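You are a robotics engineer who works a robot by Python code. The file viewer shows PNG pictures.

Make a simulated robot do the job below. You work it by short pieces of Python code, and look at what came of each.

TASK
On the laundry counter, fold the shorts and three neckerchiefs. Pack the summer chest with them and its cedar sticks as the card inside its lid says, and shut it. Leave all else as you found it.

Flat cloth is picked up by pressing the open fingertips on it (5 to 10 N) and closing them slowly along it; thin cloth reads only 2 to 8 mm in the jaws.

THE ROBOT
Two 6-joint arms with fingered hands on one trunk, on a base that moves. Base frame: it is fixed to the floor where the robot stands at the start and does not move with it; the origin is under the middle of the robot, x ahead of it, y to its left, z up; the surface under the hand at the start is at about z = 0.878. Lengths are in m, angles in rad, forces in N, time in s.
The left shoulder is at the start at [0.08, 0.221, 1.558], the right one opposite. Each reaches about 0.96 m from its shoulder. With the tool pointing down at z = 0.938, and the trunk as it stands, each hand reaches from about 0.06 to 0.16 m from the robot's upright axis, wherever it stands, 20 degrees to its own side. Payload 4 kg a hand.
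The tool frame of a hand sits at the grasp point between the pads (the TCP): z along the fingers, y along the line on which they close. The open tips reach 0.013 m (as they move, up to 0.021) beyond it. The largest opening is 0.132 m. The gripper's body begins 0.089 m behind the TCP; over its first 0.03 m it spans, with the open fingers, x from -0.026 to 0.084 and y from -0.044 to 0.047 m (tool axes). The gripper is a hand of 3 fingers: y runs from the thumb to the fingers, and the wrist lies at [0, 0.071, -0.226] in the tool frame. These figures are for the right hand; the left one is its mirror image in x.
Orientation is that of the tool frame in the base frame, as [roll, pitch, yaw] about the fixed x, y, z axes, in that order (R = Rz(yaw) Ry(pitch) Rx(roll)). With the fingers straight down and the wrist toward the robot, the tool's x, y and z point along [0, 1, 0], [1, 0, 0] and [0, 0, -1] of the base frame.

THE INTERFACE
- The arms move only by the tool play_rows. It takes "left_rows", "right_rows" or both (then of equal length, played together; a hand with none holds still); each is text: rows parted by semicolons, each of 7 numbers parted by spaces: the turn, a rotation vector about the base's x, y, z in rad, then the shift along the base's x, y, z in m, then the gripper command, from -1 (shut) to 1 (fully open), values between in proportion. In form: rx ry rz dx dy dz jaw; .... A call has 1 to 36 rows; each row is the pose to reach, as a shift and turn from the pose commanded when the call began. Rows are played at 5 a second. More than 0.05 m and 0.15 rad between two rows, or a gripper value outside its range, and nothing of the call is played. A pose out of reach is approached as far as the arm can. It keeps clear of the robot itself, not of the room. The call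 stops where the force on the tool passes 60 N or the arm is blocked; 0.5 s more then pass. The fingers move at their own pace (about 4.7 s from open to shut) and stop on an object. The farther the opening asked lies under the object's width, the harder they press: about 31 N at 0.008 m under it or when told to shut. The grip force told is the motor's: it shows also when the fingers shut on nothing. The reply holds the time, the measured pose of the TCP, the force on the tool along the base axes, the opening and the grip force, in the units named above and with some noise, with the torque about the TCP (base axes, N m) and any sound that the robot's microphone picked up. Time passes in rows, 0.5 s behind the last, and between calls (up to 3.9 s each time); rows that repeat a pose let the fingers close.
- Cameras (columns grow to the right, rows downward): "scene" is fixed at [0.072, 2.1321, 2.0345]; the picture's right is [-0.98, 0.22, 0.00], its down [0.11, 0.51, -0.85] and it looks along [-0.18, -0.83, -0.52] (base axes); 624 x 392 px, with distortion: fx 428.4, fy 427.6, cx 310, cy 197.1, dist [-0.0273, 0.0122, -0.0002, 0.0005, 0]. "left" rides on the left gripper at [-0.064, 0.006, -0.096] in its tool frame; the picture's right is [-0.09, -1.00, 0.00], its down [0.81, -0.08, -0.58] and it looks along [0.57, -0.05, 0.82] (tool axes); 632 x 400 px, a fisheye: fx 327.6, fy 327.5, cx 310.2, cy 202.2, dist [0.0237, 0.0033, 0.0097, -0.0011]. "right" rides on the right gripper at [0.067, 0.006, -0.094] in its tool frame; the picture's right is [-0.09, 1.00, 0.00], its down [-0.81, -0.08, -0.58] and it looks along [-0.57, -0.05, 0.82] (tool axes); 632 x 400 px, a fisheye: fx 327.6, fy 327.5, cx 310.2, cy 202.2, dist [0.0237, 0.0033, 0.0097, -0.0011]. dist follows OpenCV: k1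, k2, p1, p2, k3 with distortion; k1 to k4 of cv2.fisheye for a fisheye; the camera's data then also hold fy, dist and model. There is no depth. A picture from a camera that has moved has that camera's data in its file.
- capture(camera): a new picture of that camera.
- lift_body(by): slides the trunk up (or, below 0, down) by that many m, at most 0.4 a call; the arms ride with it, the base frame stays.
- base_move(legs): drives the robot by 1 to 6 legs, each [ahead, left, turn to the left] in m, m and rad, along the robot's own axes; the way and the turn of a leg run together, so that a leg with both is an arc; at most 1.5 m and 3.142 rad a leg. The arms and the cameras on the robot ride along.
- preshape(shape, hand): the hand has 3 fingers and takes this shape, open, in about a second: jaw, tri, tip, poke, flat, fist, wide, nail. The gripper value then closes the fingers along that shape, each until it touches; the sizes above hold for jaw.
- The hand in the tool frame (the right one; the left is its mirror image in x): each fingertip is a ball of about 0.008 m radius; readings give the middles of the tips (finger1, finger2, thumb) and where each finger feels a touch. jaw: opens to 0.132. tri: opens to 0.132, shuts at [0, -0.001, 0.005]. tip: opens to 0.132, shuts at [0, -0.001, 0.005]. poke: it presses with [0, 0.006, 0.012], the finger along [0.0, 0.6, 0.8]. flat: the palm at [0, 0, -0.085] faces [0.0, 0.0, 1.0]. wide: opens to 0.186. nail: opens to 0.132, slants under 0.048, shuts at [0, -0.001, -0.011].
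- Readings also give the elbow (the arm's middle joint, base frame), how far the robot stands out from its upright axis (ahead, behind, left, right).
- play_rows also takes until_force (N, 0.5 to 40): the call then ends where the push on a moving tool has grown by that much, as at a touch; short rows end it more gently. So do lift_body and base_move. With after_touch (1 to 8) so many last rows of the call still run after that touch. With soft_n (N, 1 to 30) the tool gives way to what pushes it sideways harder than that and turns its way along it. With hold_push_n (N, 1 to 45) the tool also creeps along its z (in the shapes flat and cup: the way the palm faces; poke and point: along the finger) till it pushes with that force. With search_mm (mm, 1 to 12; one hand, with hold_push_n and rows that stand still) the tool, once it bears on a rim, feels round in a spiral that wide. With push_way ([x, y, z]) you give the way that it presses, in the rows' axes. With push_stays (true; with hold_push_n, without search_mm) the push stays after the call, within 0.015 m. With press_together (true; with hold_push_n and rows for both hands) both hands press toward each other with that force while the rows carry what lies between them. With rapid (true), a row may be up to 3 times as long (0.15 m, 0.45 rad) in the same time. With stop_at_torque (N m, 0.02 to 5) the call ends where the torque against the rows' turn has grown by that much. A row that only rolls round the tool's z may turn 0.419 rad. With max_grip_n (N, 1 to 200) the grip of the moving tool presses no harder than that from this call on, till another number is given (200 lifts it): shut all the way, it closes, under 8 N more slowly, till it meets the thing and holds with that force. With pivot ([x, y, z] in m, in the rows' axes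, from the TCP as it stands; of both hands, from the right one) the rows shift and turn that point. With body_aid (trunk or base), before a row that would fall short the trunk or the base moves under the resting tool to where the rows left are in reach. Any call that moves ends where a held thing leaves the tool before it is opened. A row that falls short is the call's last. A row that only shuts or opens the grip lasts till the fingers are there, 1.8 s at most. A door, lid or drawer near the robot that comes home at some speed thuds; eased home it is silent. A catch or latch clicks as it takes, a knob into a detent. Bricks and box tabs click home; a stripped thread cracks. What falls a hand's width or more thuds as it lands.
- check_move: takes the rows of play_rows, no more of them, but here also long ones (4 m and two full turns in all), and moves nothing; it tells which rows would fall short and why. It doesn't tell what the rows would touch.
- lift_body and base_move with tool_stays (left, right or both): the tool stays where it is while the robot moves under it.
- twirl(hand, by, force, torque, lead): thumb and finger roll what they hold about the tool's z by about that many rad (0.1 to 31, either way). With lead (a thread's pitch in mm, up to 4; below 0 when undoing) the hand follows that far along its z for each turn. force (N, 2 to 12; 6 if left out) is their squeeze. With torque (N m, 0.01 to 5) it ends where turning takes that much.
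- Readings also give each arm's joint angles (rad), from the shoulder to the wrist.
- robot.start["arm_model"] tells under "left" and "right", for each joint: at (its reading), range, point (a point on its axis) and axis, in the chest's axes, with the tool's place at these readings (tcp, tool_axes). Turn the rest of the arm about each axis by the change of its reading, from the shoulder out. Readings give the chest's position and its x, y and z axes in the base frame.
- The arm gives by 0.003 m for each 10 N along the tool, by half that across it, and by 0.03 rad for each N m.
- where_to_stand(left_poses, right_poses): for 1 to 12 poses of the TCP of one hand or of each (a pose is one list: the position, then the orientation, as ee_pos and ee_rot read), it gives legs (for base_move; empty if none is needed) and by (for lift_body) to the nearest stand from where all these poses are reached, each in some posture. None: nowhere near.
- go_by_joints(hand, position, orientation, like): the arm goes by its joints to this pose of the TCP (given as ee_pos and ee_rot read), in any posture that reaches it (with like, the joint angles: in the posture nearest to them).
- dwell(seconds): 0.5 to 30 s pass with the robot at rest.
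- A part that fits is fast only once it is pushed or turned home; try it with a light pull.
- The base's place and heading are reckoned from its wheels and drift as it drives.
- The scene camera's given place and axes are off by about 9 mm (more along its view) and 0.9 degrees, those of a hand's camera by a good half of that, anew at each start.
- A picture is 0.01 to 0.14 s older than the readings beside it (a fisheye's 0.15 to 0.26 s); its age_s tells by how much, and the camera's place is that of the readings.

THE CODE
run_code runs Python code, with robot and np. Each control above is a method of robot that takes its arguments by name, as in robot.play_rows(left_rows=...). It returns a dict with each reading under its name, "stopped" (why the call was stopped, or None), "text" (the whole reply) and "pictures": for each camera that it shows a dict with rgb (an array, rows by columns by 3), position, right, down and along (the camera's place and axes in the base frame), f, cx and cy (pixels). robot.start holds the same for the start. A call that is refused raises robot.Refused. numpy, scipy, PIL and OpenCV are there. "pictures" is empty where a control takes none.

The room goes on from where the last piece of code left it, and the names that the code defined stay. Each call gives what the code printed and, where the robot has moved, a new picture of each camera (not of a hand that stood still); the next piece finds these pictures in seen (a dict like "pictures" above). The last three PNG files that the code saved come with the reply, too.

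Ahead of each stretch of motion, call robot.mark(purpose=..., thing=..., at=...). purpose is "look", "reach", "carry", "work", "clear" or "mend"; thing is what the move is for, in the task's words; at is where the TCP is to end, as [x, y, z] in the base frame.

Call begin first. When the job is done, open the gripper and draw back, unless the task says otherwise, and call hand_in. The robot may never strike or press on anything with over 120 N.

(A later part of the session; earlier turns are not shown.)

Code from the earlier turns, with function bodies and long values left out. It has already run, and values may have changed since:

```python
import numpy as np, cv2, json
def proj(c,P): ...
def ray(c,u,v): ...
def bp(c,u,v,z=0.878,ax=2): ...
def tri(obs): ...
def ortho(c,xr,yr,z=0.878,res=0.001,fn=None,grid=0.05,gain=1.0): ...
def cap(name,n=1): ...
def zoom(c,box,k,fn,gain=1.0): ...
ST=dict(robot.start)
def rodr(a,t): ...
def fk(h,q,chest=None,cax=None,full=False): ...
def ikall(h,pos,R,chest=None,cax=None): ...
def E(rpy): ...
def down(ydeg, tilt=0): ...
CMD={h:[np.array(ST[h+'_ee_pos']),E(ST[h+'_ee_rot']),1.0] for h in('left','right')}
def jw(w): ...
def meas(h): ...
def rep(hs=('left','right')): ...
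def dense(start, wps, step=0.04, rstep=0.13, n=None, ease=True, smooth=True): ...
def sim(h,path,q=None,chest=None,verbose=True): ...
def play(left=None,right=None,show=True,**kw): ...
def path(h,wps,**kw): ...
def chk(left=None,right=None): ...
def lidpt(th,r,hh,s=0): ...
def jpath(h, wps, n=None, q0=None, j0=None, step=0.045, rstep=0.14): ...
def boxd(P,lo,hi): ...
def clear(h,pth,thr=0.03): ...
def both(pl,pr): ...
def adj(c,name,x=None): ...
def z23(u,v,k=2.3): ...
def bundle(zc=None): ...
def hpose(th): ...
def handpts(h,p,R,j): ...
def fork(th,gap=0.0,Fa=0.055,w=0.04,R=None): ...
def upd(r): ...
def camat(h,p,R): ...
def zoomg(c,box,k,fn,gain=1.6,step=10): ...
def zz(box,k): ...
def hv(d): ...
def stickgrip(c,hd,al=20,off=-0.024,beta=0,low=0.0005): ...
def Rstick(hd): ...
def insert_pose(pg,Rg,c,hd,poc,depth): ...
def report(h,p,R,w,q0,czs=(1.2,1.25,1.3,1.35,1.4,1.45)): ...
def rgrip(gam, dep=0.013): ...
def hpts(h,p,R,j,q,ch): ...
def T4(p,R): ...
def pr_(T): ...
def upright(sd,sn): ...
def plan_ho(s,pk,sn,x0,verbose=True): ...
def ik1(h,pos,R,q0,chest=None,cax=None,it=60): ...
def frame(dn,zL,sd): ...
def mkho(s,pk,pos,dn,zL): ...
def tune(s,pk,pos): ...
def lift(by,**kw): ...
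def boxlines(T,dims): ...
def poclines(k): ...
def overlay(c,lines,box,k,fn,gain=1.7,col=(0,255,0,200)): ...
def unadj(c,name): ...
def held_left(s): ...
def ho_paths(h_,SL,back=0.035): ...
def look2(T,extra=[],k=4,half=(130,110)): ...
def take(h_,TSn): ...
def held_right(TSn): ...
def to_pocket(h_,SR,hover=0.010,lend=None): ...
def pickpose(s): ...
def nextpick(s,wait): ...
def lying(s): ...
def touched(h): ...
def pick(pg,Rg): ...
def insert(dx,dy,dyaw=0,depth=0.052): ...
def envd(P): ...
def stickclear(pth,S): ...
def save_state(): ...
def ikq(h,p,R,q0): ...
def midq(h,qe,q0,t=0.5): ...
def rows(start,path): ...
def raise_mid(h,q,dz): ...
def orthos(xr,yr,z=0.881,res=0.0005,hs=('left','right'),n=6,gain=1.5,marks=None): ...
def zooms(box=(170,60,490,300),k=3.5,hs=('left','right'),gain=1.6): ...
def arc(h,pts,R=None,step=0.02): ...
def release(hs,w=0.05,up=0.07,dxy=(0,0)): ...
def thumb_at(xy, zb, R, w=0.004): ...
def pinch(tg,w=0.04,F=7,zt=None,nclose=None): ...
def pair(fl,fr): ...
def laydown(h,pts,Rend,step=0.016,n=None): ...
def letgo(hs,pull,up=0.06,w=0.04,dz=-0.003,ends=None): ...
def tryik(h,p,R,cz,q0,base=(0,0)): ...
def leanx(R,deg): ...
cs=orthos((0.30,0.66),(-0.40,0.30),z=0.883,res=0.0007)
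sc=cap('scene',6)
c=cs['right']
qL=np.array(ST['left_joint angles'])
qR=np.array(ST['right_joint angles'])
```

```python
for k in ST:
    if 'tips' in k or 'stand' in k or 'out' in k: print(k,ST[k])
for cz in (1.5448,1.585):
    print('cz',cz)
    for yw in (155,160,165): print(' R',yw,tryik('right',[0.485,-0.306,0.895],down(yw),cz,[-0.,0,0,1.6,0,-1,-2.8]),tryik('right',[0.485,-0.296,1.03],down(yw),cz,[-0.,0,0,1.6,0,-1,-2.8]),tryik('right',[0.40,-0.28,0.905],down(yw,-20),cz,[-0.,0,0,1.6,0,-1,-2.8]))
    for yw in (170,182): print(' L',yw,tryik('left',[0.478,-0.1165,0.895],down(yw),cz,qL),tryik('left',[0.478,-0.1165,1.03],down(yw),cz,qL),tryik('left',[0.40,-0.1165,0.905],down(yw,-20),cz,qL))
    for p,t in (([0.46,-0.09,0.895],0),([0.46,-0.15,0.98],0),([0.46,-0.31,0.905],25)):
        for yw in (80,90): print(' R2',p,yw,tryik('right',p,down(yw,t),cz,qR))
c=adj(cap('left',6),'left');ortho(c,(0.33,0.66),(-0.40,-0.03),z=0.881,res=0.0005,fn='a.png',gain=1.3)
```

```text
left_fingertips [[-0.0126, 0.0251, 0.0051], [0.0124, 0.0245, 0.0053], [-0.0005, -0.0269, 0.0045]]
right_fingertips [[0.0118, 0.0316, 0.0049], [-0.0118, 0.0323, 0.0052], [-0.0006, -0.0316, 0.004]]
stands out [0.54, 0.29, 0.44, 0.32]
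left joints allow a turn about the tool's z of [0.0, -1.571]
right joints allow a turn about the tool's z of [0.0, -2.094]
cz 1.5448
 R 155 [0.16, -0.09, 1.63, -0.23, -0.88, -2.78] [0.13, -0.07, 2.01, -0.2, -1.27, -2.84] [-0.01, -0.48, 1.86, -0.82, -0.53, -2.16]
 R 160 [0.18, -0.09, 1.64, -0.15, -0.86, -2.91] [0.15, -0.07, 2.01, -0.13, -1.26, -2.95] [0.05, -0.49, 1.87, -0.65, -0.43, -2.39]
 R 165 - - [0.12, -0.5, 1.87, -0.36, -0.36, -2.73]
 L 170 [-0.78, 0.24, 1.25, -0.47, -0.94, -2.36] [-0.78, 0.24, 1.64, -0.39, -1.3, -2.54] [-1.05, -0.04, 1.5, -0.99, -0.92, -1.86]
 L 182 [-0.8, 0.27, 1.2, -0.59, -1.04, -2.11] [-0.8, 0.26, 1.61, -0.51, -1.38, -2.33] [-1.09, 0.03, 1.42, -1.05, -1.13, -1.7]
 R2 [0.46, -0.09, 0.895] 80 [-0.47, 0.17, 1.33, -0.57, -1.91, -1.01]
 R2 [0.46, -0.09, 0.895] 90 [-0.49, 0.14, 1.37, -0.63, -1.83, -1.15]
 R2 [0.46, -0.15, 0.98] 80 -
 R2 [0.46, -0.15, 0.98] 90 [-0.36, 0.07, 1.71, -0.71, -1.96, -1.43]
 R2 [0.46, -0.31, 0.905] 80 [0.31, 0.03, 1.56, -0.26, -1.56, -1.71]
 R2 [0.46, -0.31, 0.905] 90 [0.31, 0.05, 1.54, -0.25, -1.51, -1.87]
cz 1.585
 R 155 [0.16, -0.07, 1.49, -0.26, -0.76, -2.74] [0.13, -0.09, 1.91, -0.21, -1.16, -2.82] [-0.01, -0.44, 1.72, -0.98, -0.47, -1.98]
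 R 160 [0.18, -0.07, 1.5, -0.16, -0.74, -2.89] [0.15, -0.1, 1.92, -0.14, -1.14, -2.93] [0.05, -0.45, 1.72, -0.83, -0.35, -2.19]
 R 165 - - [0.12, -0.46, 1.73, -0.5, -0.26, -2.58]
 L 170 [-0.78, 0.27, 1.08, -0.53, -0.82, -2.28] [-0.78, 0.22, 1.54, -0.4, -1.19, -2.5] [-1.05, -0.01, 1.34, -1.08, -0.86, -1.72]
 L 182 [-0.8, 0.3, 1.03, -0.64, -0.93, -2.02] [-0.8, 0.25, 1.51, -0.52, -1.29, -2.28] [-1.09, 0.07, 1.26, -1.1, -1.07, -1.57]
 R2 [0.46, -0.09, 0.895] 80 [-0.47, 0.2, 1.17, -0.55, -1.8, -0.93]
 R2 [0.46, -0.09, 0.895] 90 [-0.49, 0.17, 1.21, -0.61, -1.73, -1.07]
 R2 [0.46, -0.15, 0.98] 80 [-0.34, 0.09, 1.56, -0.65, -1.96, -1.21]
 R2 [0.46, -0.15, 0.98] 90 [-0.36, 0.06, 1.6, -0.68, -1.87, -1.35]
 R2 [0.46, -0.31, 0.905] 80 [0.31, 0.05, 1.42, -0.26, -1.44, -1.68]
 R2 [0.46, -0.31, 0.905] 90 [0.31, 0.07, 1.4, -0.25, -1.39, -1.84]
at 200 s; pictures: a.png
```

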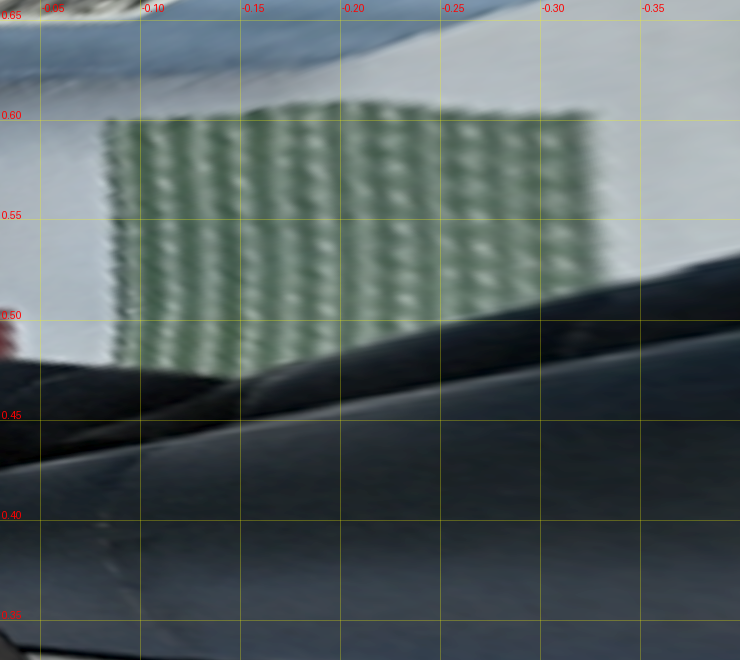

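```python
RLg=down(180);RRg=down(161)
fl=lambda n:jpath('left',[([0.475,0.15,1.01],down(-166),jw(0.04)),([0.478,-0.1165,0.965],RLg,jw(0.04))],n=n)
fr=lambda n:jpath('right',[([0.46,-0.08,0.975],down(120),jw(0.04)),([0.485,-0.304,0.965],RRg,jw(0.04))],n=n)
pl,pr=pair(fl,fr);clear('left',pl);clear('right',pr);both(pl,pr);chk(pl,pr)
```

```text
left n 12 bad rows [] maxerr 0.0000 max dq 0.14 qend [-0.8   0.24  1.44 -0.52 -1.21 -2.27] q5 range -1.27 -1.21 wrist [ 0.4  -0.12  1.19] [0.42 0.32 1.25]
   near: {}
right n 12 bad rows [] maxerr 0.0001 max dq 0.20 qend [ 0.18 -0.1   1.85 -0.11 -1.06 -2.97] q5 range -1.95 -1.06 wrist [ 0.42 -0.28  1.18] [0.43 0.12 1.2 ]
   near: {}
   arms apart: (0.055, 8, (np.int64(13), np.int64(13)))
every row is in reach
left fingertips at the last pose, as now bent (base frame): [[0.453, -0.104, 0.961], [0.453, -0.128, 0.961], [0.505, -0.116, 0.962]]
right fingertips at the last pose, as now bent (base frame): [[0.45, -0.306, 0.958], [0.458, -0.284, 0.958], [0.514, -0.316, 0.959]]
at 200 s; pictures: scene
```

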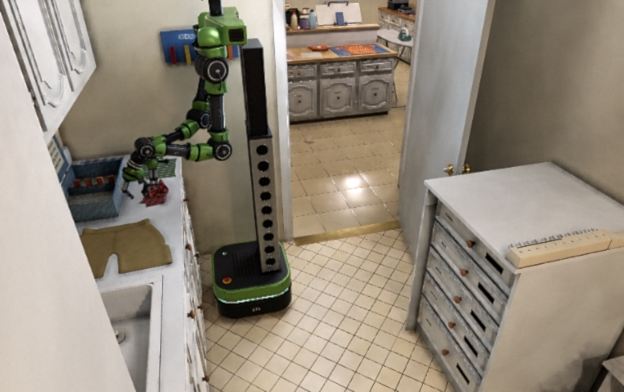

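```python
robot.mark(purpose="reach",thing="green neckerchief",at=[0.485,-0.304,0.896])
play(pl,pr)
cs=orthos((0.32,0.65),(-0.38,-0.03),z=0.882,res=0.0004)
```

```text
t 204.0 stopped None chest [0.0013, -0.0006, 1.5448]
  left pos [0.4785, -0.1164, 0.9653] rot [3.136, 0.0, -1.571] F [0.0, 0.6, -2.4] T [-0.08, -0.1, -0.07] w 0.0389 gf 0.0 q [-0.799, 0.239, 0.0, 1.447, -0.513, -1.21, -2.276]
  right pos [0.4845, -0.3053, 0.9624] rot [3.142, -0.002, -1.901] F [0.1, 0.3, 0.2] T [-0.06, 0.03, 0.0] w 0.0409 gf 0.1 q [0.178, -0.105, 0.0, 1.847, -0.113, -1.051, -2.971]
at 204 s; pictures: scene, right, left, a.png, b.png
```

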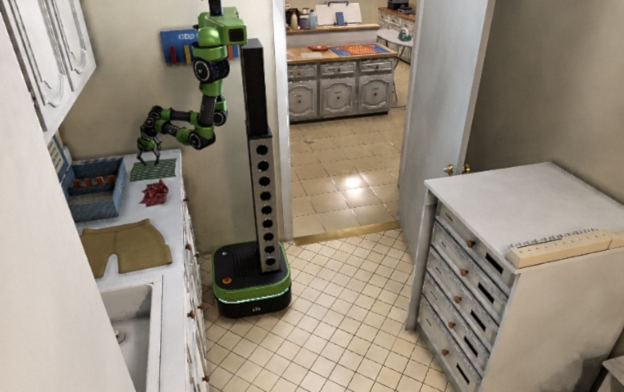

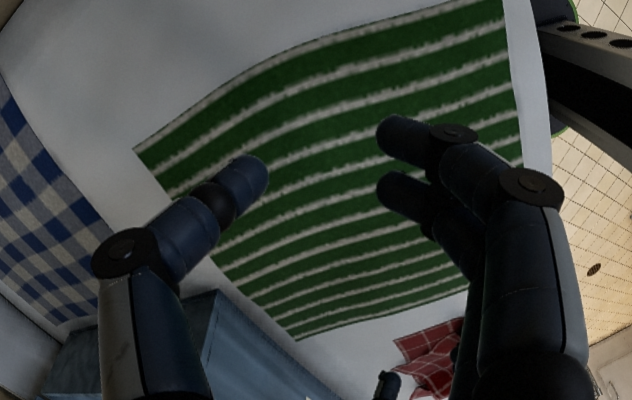

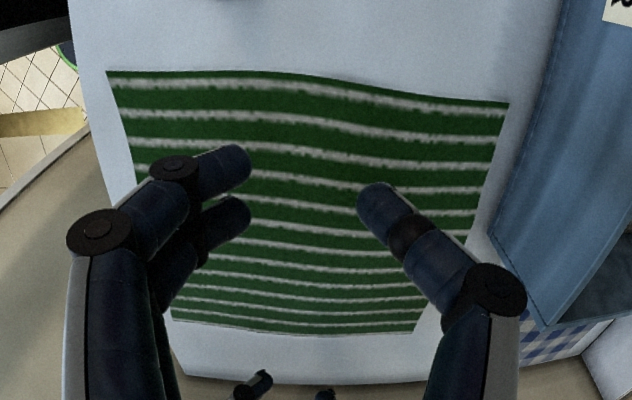

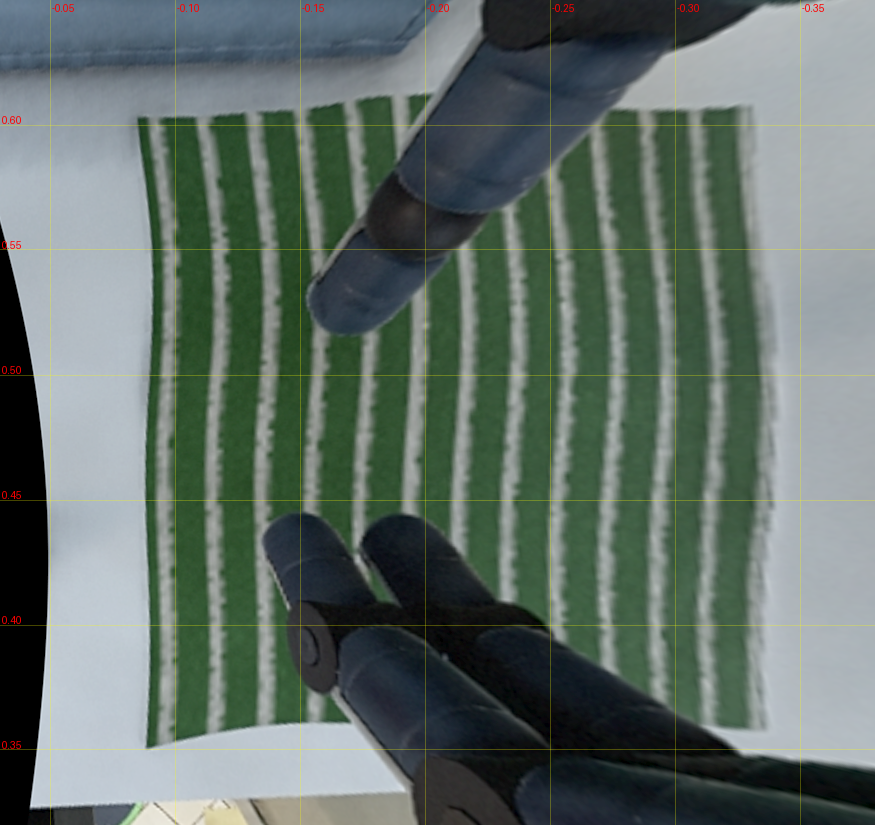

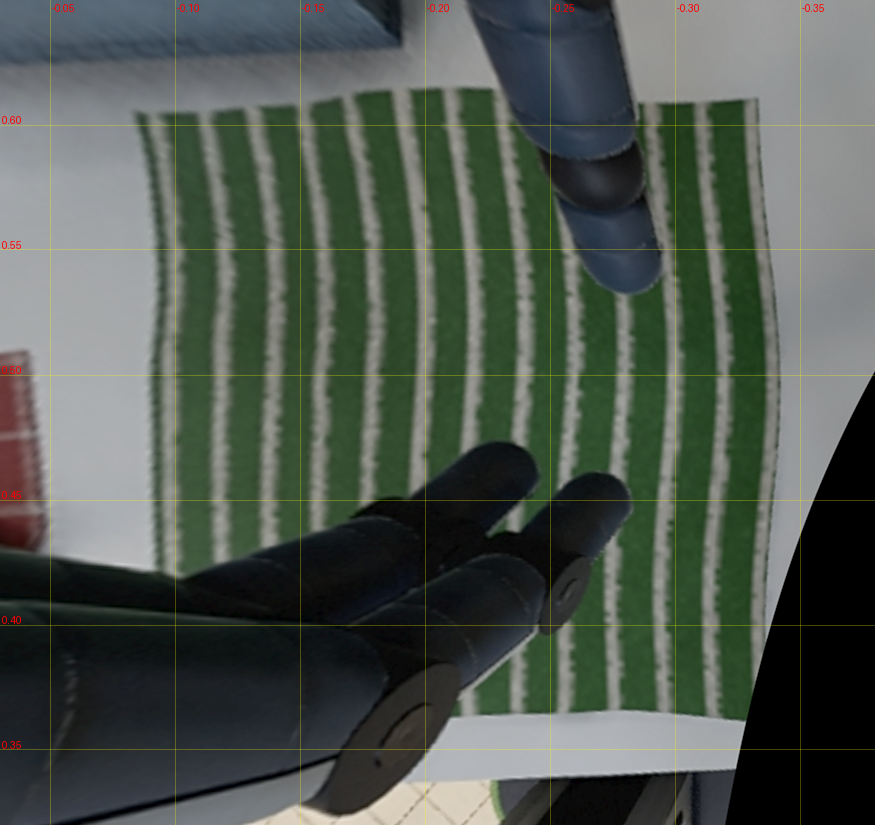

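```python
pinch({'left':((0.4795,-0.120),RLg),'right':((0.4845,-0.307),RRg)},w=0.04)
robot.mark(purpose="work",thing="green neckerchief",at=[0.515,-0.297,1.015])
fl=lambda n:path('left',[([0.485,-0.118,0.95],down(178),-1),([0.510,-0.110,1.018],down(176),-1)],step=0.022,n=n)
fr=lambda n:path('right',[([0.490,-0.305,0.95],RRg,-1),([0.515,-0.297,1.018],down(162),-1)],step=0.022,n=n)
pl,pr=pair(fl,fr);clear('left',pl);clear('right',pr);play(pl,pr)
cs=zooms(box=(100,60,540,400),k=2.5)
```

```text
t 207.4 stopped stopped in row 6 (left hand): the held thing left the tool; the commanded pose is now the measured one chest [0.0009, -0.0007, 1.5448]
  left pos [0.4809, -0.1203, 0.8925] rot [3.14, -0.002, -1.571] F [0.7, -0.3, 4.9] T [0.09, -0.04, -0.03] w 0.0274 gf 0.0 q [-0.801, 0.274, 0.0, 1.185, -0.574, -1.012, -2.142]
  right pos [0.4844, -0.3089, 0.8915] rot [3.142, -0.002, -1.901] F [-0.3, -0.1, 0.4] T [0.01, -0.04, 0.02] w 0.0179 gf 24.8 q [0.188, -0.094, 0.0, 1.628, -0.124, -0.845, -2.951]
left [[-0.0125, 0.0201, 0.0048], [0.0124, 0.0204, 0.0054], [0.0001, -0.0214, 0.0041]] None
right [[0.0122, 0.006, -0.0011], [-0.012, 0.0058, -0.0005], [0.0009, -0.0012, -0.0049]] None
left n 7 bad rows [] maxerr 0.0001 max dq 0.08 qend [-0.73  0.29  1.53 -0.43 -1.26 -2.46] q5 range -1.26 -1.04 wrist [ 0.41 -0.12  1.13] [ 0.44 -0.1   1.24]
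   near: {'counter': (0.013, 'f2', 0)}
right n 7 bad rows [] maxerr 0.0002 max dq 0.06 qend [ 0.14 -0.    1.9  -0.12 -1.21 -2.97] q5 range -1.21 -0.88 wrist [ 0.42 -0.28  1.13] [ 0.45 -0.28  1.24]
   near: {'counter': (0.012, 'f2', 0)}
t 209.5 stopped None chest [0.0015, -0.0007, 1.5448]
  left pos [0.5091, -0.1087, 1.0148] rot [3.138, 0.0, -1.639] F [-0.2, 0.1, -2.5] T [-0.02, -0.15, -0.05] w 0.0 gf 3.3 q [-0.737, 0.284, 0.0, 1.529, -0.431, -1.262, -2.457]
  right pos [0.515, -0.297, 1.0184] rot [3.14, -0.002, -1.885] F [-0.1, -0.1, -0.1] T [0.0, -0.02, 0.0] w 0.0 gf 3.5 q [0.145, -0.007, 0.0, 1.909, -0.117, -1.215, -2.972]
at 210 s; pictures: scene, right, left, a.png, b.png
```

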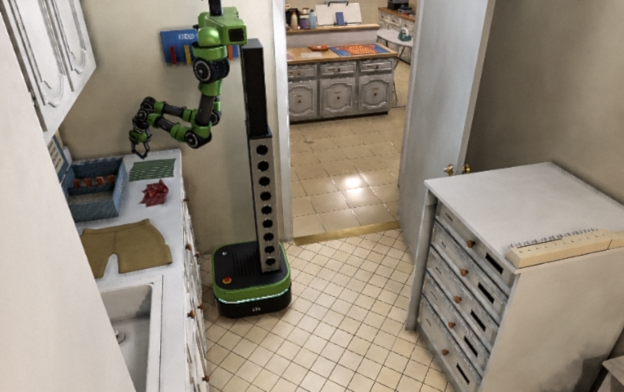

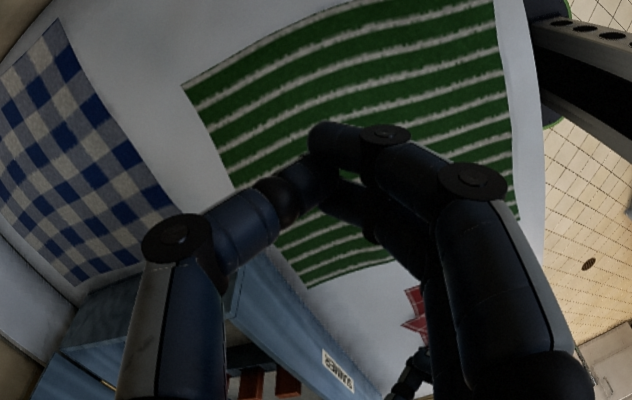

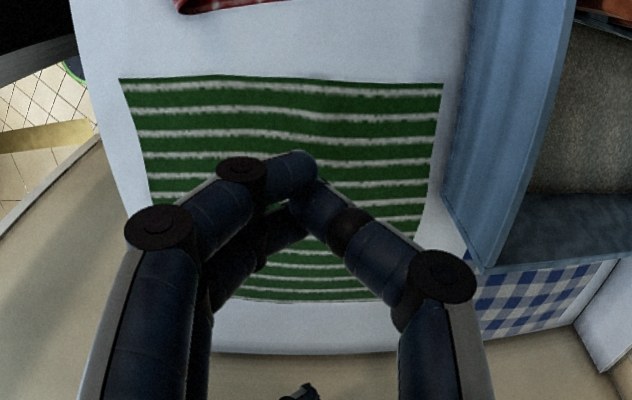

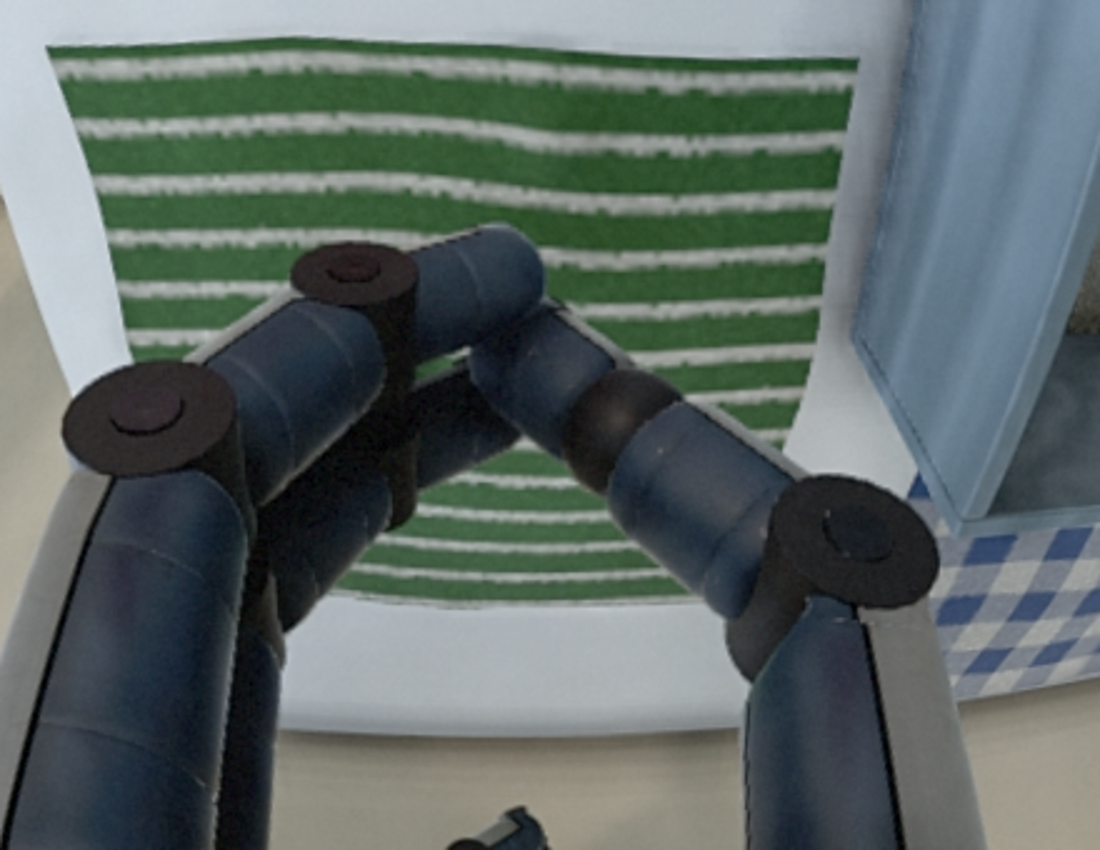

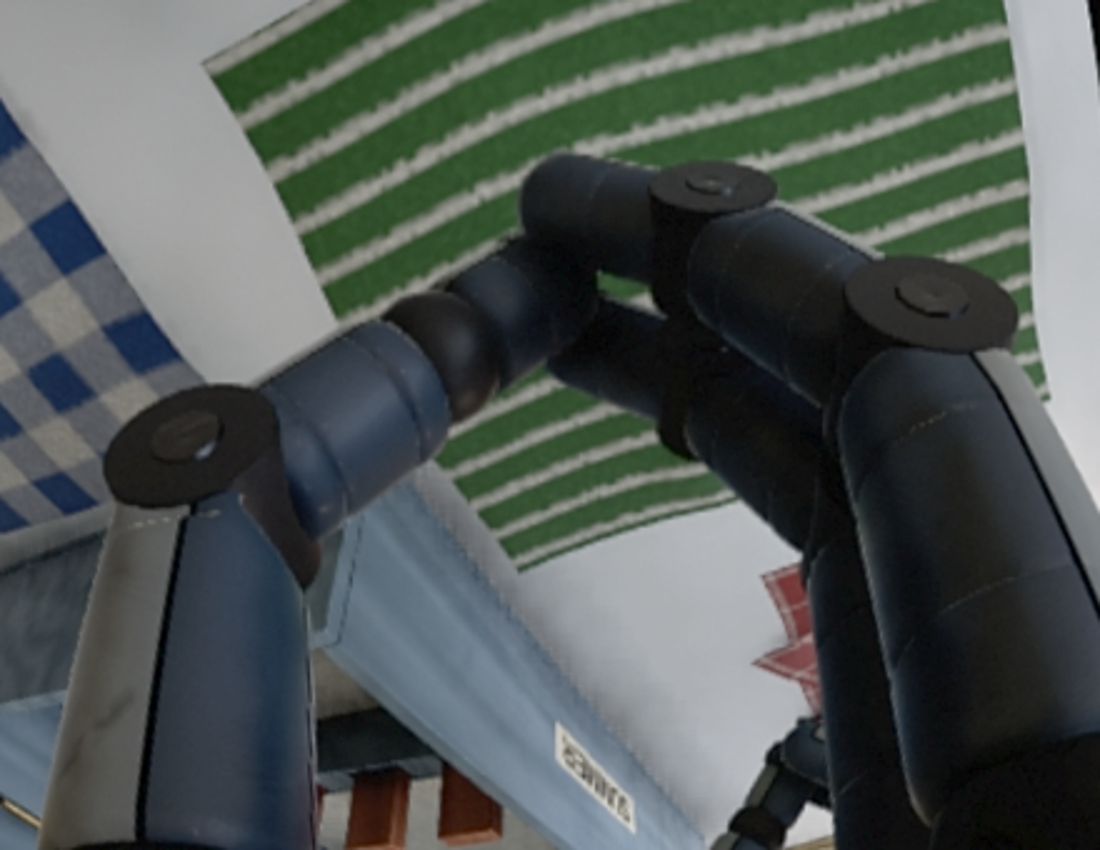

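```python
LOG=[]
_upd0=upd
def upd(r):
    LOG.append({k:v for k,v in r.items() if k!='pictures'});_upd0(r)
def state(hs):
    for h in hs: print(' ',h,'z',ST[h+'_ee_pos'],'F',ST[h+'_ft_force'],'w',ST[h+'_grip_width'],'gf',ST[h+'_gripper_force'],ST[h+'_fingertips'],{k:v for k,v in ST.items() if k.startswith(h) and ('touch' in k or 'mean' in k)})
robot.mark(purpose="mend",thing="green neckerchief",at=[0.4845,-0.307,0.893])
tg={'left':((0.4795,-0.120),RLg),'right':((0.4845,-0.307),RRg)}
a={h:path(h,[([xy[0],xy[1],0.925],R,jw(0.04)),([xy[0],xy[1],0.8965],R,jw(0.04))],n=10) for h,(xy,R) in tg.items()}
play(**a,show=False);state(tg)
a={h:[tuple(CMD[h])]*4 for h in tg}
r=play(**a,hold_push_n=5.5,show=False);print(r['stopped']);state(tg);print(r['text'])
```

```text
left z [0.4778, -0.119, 0.8931] F [0.4, 0.5, -1.8] w 0.0398 gf 0.0 [[-0.0112, 0.0274, 0.0052], [0.0117, 0.0281, 0.005], [0.0, -0.029, 0.0039]] {}
  right z [0.4843, -0.3069, 0.8966] F [-0.1, -0.1, 0.8] w 0.0391 gf 0.1 [[0.0126, 0.0279, 0.0062], [-0.0123, 0.0285, 0.0057], [0.0, -0.0295, 0.0033]] {}
None
  left z [0.478, -0.1189, 0.8926] F [-0.1, 0.7, 5.7] w 0.0407 gf 0.2 [[-0.0112, 0.0274, 0.0052], [0.0117, 0.0281, 0.005], [0.0, -0.029, 0.0039]] {'left_mean force': [-0.39, 1.02, 5.02], 'left_touch': [None, None, [0.0023, -0.0323, 0.0132]]}
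  right z [0.4838, -0.3061, 0.8928] F [-1.0, 0.6, 6.5] w 0.0398 gf 0.1 [[0.0117, 0.0278, 0.0048], [-0.0113, 0.0275, 0.005], [0.0, -0.0295, 0.0033]] {'right_mean force': [-0.45, -0.13, 2.17]}
time: 213.3
left_ee_pos: [0.478, -0.1189, 0.8926]
left_ee_rot: [3.14, 0.002, -1.571]
left_ft_force: [-0.1, 0.7, 5.7]
left_mean force: [-0.39, 1.02, 5.02]
left_wrist_torque: [-0.04, 0.14, -0.03]
left_grip_width: 0.0407
left_gripper_force: 0.2
left_shape: tip
left_fingertips: [[-0.0112, 0.0274, 0.0052], [0.0117, 0.0281, 0.005], [0.0, -0.029, 0.0039]]
left_touch: [-, -, [0.0023, -0.0323, 0.0132]]
left_joint angles: [-0.805, 0.271, 0.0, 1.19, -0.574, -1.018, -2.143]
left_elbow: [0.175, 0.122, 1.193]
right_ee_pos: [0.4838, -0.3061, 0.8928]
right_ee_rot: [3.138, 0.0, -1.901]
right_ft_force: [-1.0, 0.6, 6.5]
right_mean force: [-0.45, -0.13, 2.17]
right_wrist_torque: [0.09, 0.13, 0.0]
right_grip_width: 0.0398
right_gripper_force: 0.1
right_shape: jaw
right_fingertips: [[0.0117, 0.0278, 0.0048], [-0.0113, 0.0275, 0.005], [0.0, -0.0295, 0.0033]]
right_joint angles: [0.183, -0.093, 0.0, 1.63, -0.126, -0.852, -2.946]
right_elbow: [0.083, -0.221, 1.167]
left joints allow a turn about the tool's z of: [0.524, -1.745]
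right joints allow a turn about the tool's z of: [2.269, 0.0]
trunk travel left (down, up): [-0.796, 0.044]
robot x, y, heading: [-0.0019, 0.0013, -0.006]
stands out: [0.55, 0.29, 0.32, 0.39]
chest position: [-0.0002, -0.0002, 1.5449]
chest axes: [[1.0, 0.0, 0.0002], [0.0, 1.0, 0.0001], [-0.0002, -0.0001, 1.0]]
at 213 s; pictures: scene, right, left
```

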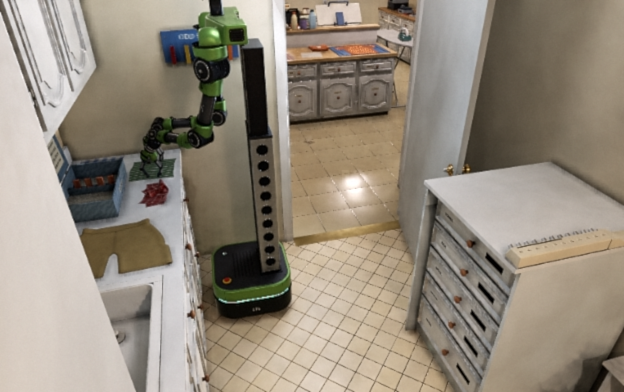

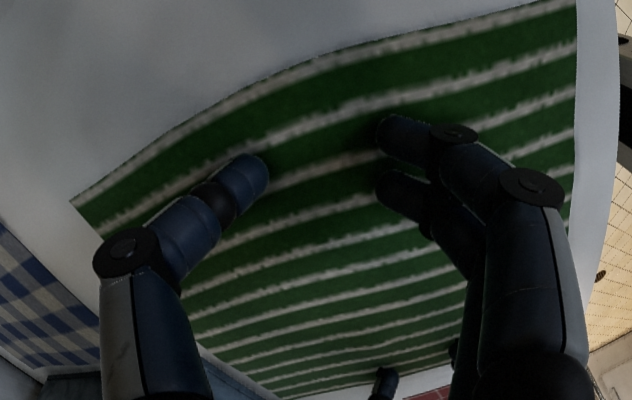

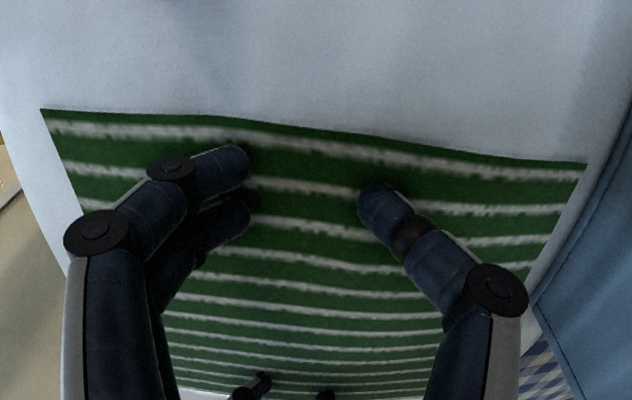

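```python
RLg=down(180,1.5);RRg=down(161,1.7)
def shut(Rs,w,F=6.5,mg=7,nh=2,step=0.004,shift=0.0):
    a={}
    for h,R in Rs.items():
        p=CMD[h][0].copy();n=int(np.ceil(w/step));u=R[:,1]*[1,1,0];u/=np.linalg.norm(u)
        a[h]=[(p,R,jw(w))]*nh+[(p+u*shift*(w-x)/2,R,jw(x)) for x in np.linspace(w,0,n+1)[1:]]
        a[h]+=[a[h][-1]]
    r=play(**a,hold_push_n=F,max_grip_n=mg,show=False);print('stopped:',r['stopped']);state(Rs);return r
r=shut({'left':RLg,'right':RRg},0.04)
cs=zooms()
```

```text
stopped: None
  left z [0.4787, -0.1205, 0.8907] F [0.1, 0.0, 6.0] w 0.0122 gf 7.0 [[-0.0113, 0.0089, 0.0035], [0.0122, 0.0103, 0.0038], [0.0004, -0.0097, 0.0017]] {'left_mean force': [1.33, 0.55, 5.91], 'left_touch': [None, None, [-0.0017, -0.011, 0.0118]]}
  right z [0.4848, -0.3061, 0.8905] F [-0.4, 0.6, 5.8] w 0.0094 gf 6.6 [[0.0129, 0.0087, 0.0033], [-0.0119, 0.008, 0.0026], [-0.0002, -0.0085, 0.0016]] {'right_mean force': [0.08, -0.12, 5.84], 'right_touch': [None, None, [-0.0008, -0.0097, 0.0115]]}
at 218 s; pictures: scene, right, left, a.png, b.png
```

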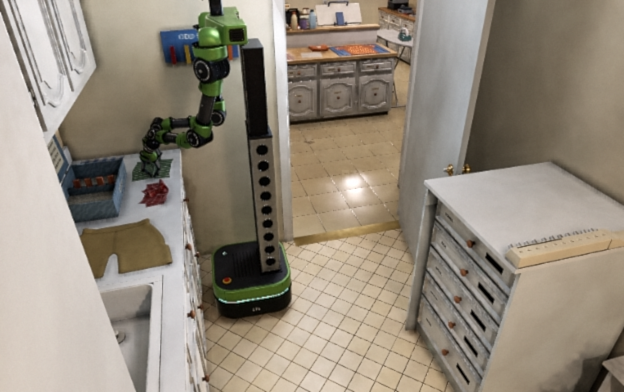

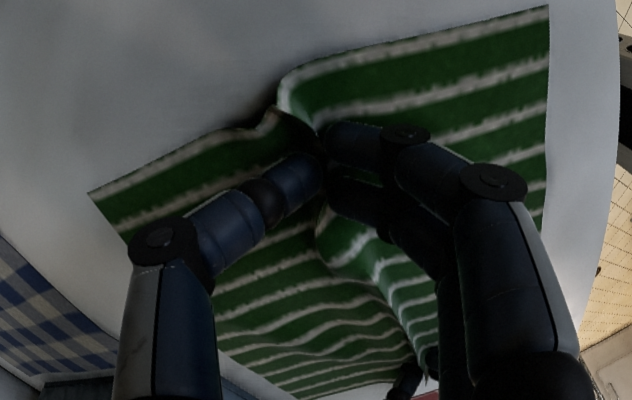

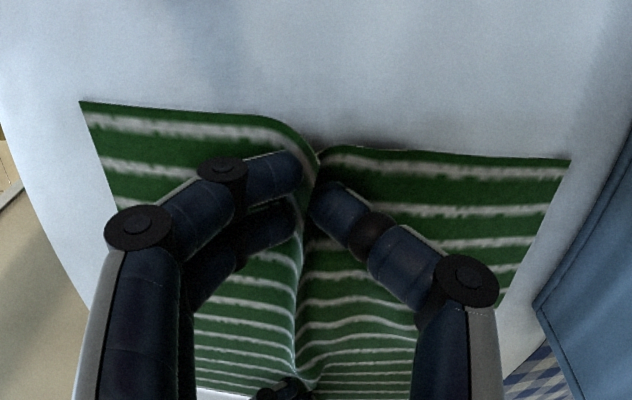

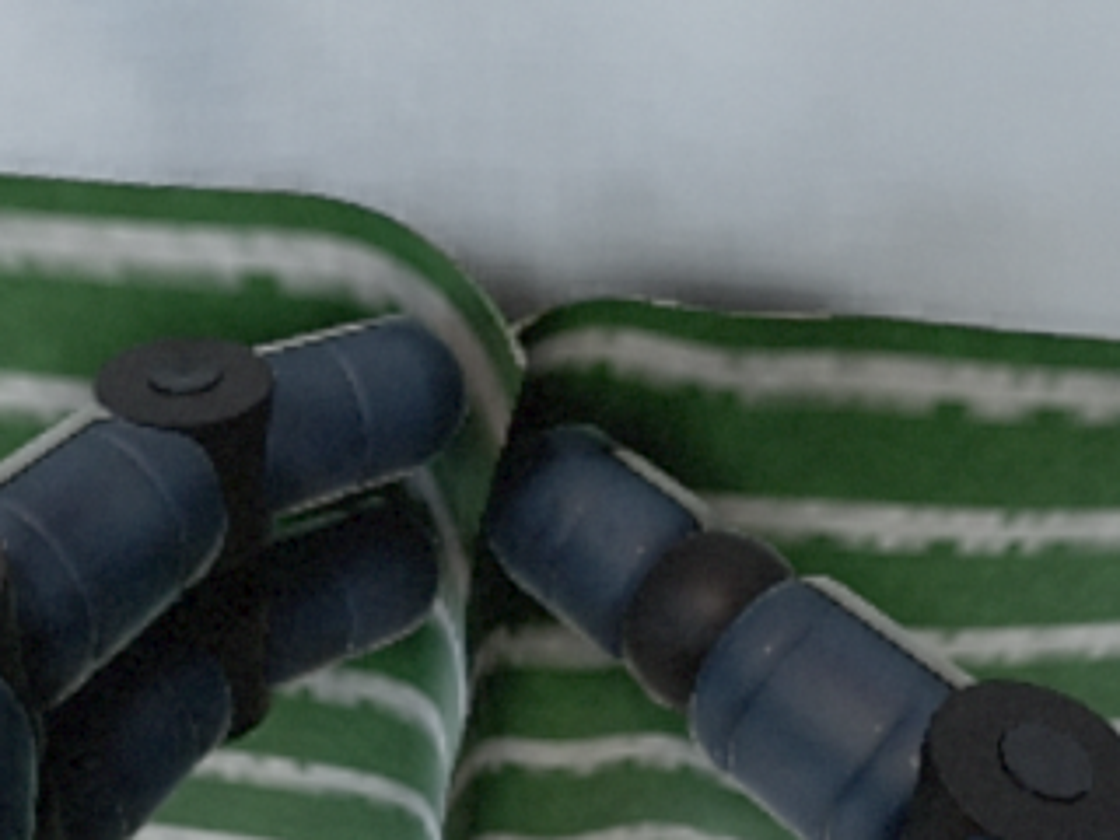

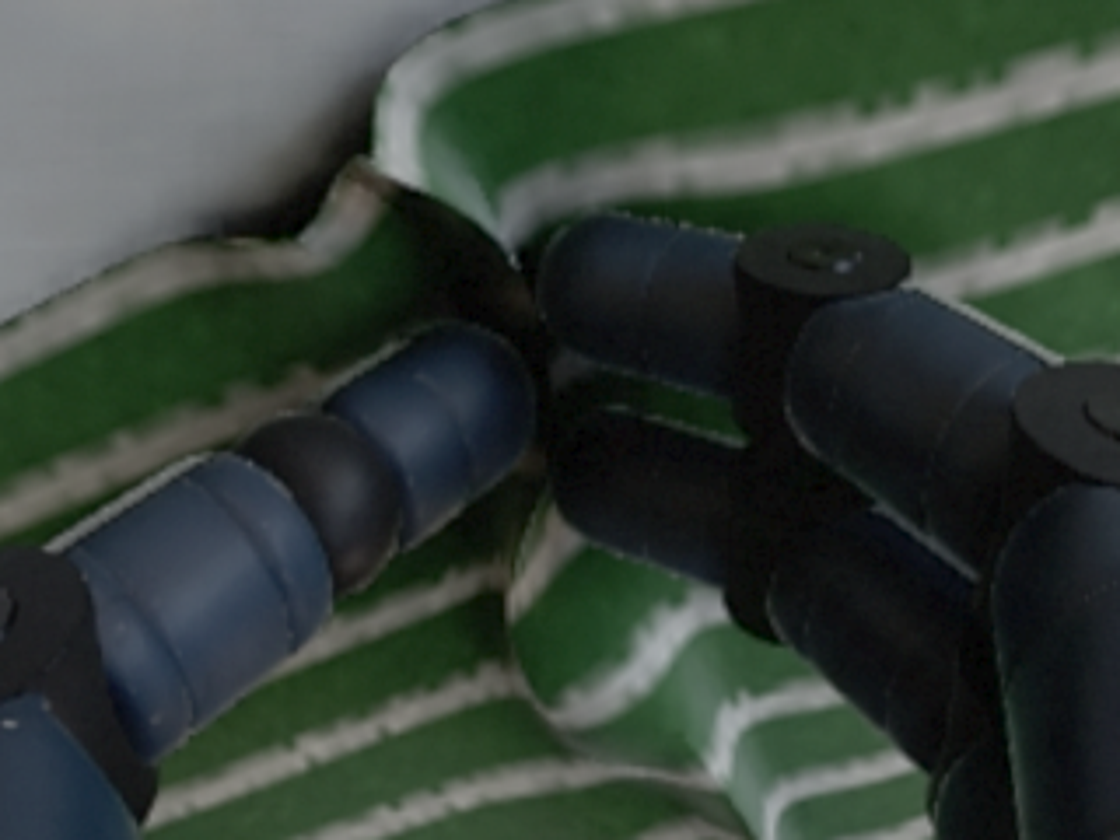

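```python
robot.mark(purpose="work",thing="green neckerchief",at=[0.515,-0.297,1.018])
def first(h): return [(CMD[h][0]+[0,0,0.001],CMD[h][1],-1),(CMD[h][0]+[0,0,0.004],CMD[h][1],-1)]
fl=lambda n:first('left')+dense(first('left')[-1],[([0.485,-0.118,0.95],down(178,1.5),-1),([0.510,-0.110,1.018],down(176,1.5),-1)],step=0.022,n=7)
fr=lambda n:first('right')+dense(first('right')[-1],[([0.490,-0.305,0.95],RRg,-1),([0.515,-0.297,1.018],down(162,1.5),-1)],step=0.022,n=7)
r=play(fl(0),fr(0),max_grip_n=25);state(('left','right'))
cs=zooms(box=(60,40,580,400),k=2.2)
```

```text
t 220.5 stopped None chest [0.0015, -0.0007, 1.5448]
  left pos [0.5091, -0.1081, 1.0135] rot [3.108, 0.005, -1.641] F [0.2, -0.2, -2.8] T [-0.04, -0.09, -0.05] w 0.0085 gf 24.8 q [-0.728, 0.302, 0.0, 1.508, -0.408, -1.281, -2.475]
  right pos [0.5145, -0.297, 1.0147] rot [3.107, -0.003, -1.892] F [-0.2, 0.4, -0.4] T [0.01, -0.03, 0.0] w 0.0069 gf 25.2 q [0.147, 0.01, 0.0, 1.885, -0.115, -1.241, -2.969]
  left z [0.5091, -0.1081, 1.0135] F [0.2, -0.2, -2.8] w 0.0085 gf 24.8 [[-0.0119, 0.005, 0.0017], [0.0114, 0.006, 0.0018], [-0.0006, -0.0051, 0.0001]] {}
  right z [0.5145, -0.297, 1.0147] F [-0.2, 0.4, -0.4] w 0.0069 gf 25.2 [[0.0117, 0.0051, 0.003], [-0.0119, 0.0045, 0.0035], [-0.0001, -0.0053, 0.0004]] {}
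at 221 s; pictures: scene, right, left, a.png, b.png
```

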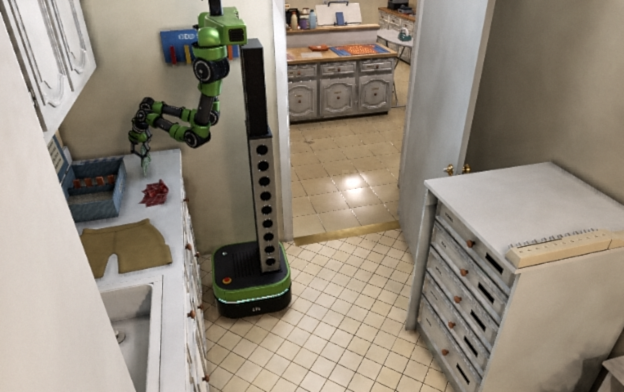

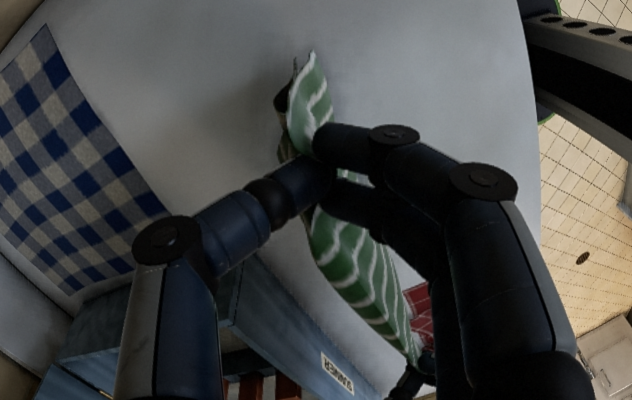

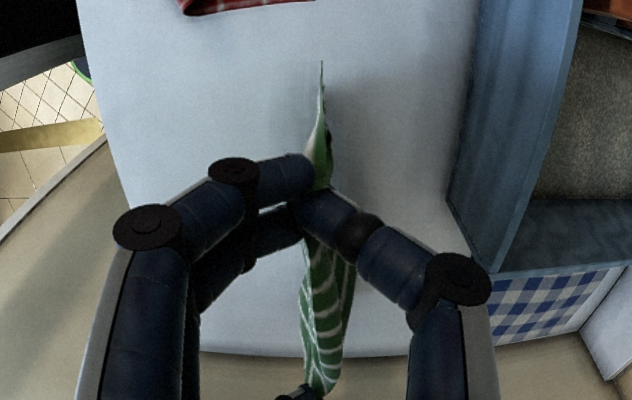

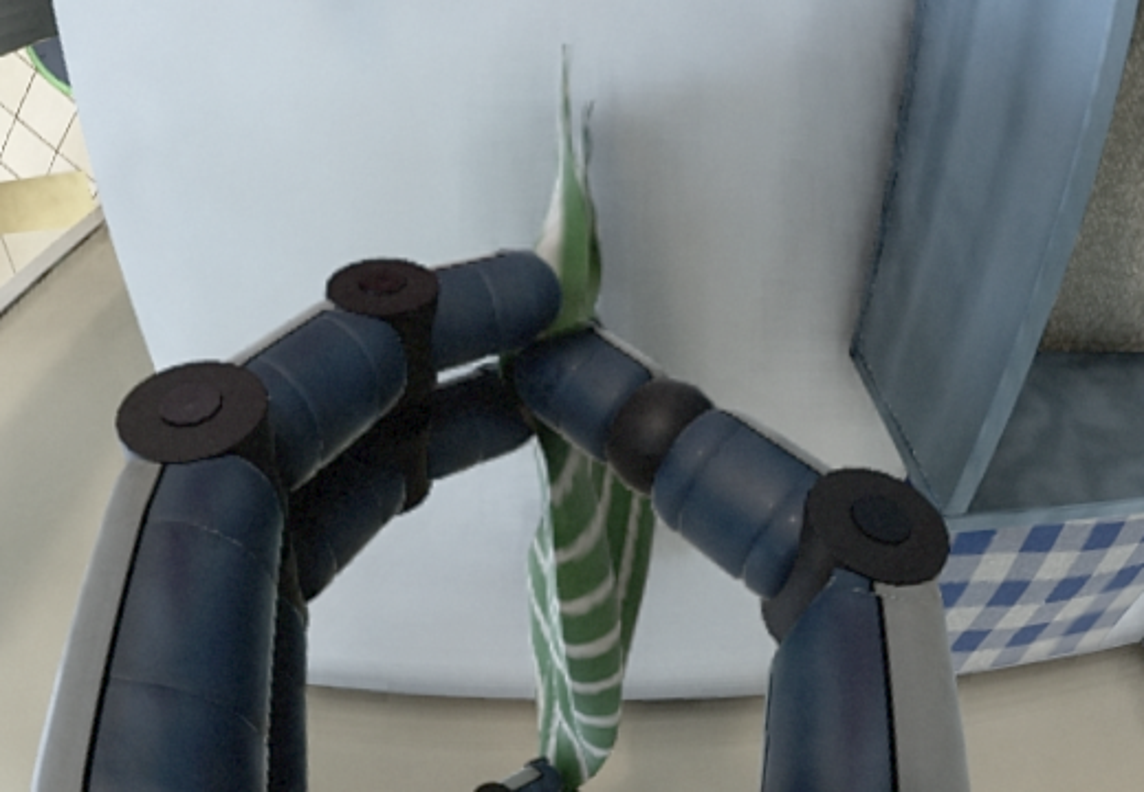

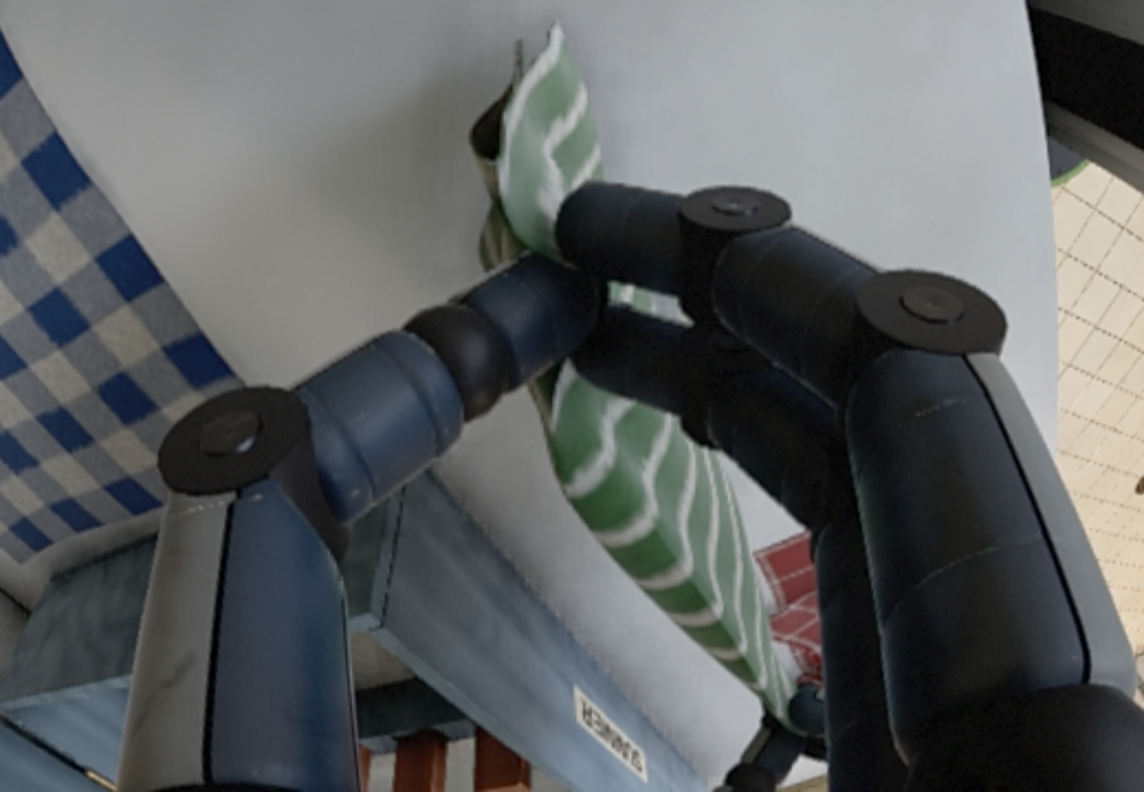

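```python
robot.mark(purpose="work",thing="green neckerchief",at=[0.408,-0.300,0.905])
def lay2(yl,yr,x0,Rl,Rr,xs=(0.0,-0.049,-0.098),zs=(0.995,0.943,0.905)):
    fl=lambda n:laydown('left',[(x0[0]+d,yl,z) for d,z in zip(xs,zs)],Rl,n=n)
    fr=lambda n:laydown('right',[(x0[1]+d,yr,z) for d,z in zip(xs,zs)],Rr,n=n)
    return pair(fl,fr)
pl,pr=lay2(-0.111,-0.300,(0.505,0.508),leanx(down(178),20),leanx(down(162),20))
clear('left',pl);clear('right',pr);both(pl,pr)
r=play(pl,pr)
cs=orthos((0.32,0.60),(-0.38,-0.03),z=0.884,res=0.0004)
```

```text
left n 11 bad rows [] maxerr 0.0000 max dq 0.09 qend [-1.06  0.01  1.45 -1.03 -1.05 -1.77] q5 range -1.24 -1.04 wrist [ 0.26 -0.11  1.09] [ 0.43 -0.11  1.23]
   near: {'counter': (0.011, 'f1', 10)}
right n 11 bad rows [7, 8, 9, 10] maxerr 0.0520 max dq 0.14 qend [ 0.29 -0.46  1.86  0.13 -0.37 -3.  ] q5 range -1.17 -0.37 wrist [ 0.27 -0.28  1.1 ] [ 0.44 -0.28  1.23]
   near: {'counter': (0.01, 'f1', 10)}
   arms apart: (0.066, 10, (np.int64(13), np.int64(13)))
t 223.9 stopped None chest [0.0007, -0.0005, 1.5448]
  left pos [0.4128, -0.1092, 0.9056] rot [-2.81, 0.013, -1.605] F [0.3, -1.8, -3.0] T [0.12, -0.29, 0.02] w 0.0078 gf 25.2 q [-1.042, 0.016, 0.0, 1.447, -1.005, -1.042, -1.792]
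  right pos [0.4287, -0.298, 0.9157] rot [-2.861, 0.087, -1.884] F [-0.1, 0.9, 0.1] T [0.03, 0.02, 0.03] w 0.0062 gf 25.5 q [0.237, -0.4, 0.0, 1.871, -0.035, -0.489, -2.997]
at 224 s; pictures: scene, right, left, a.png, b.png
```

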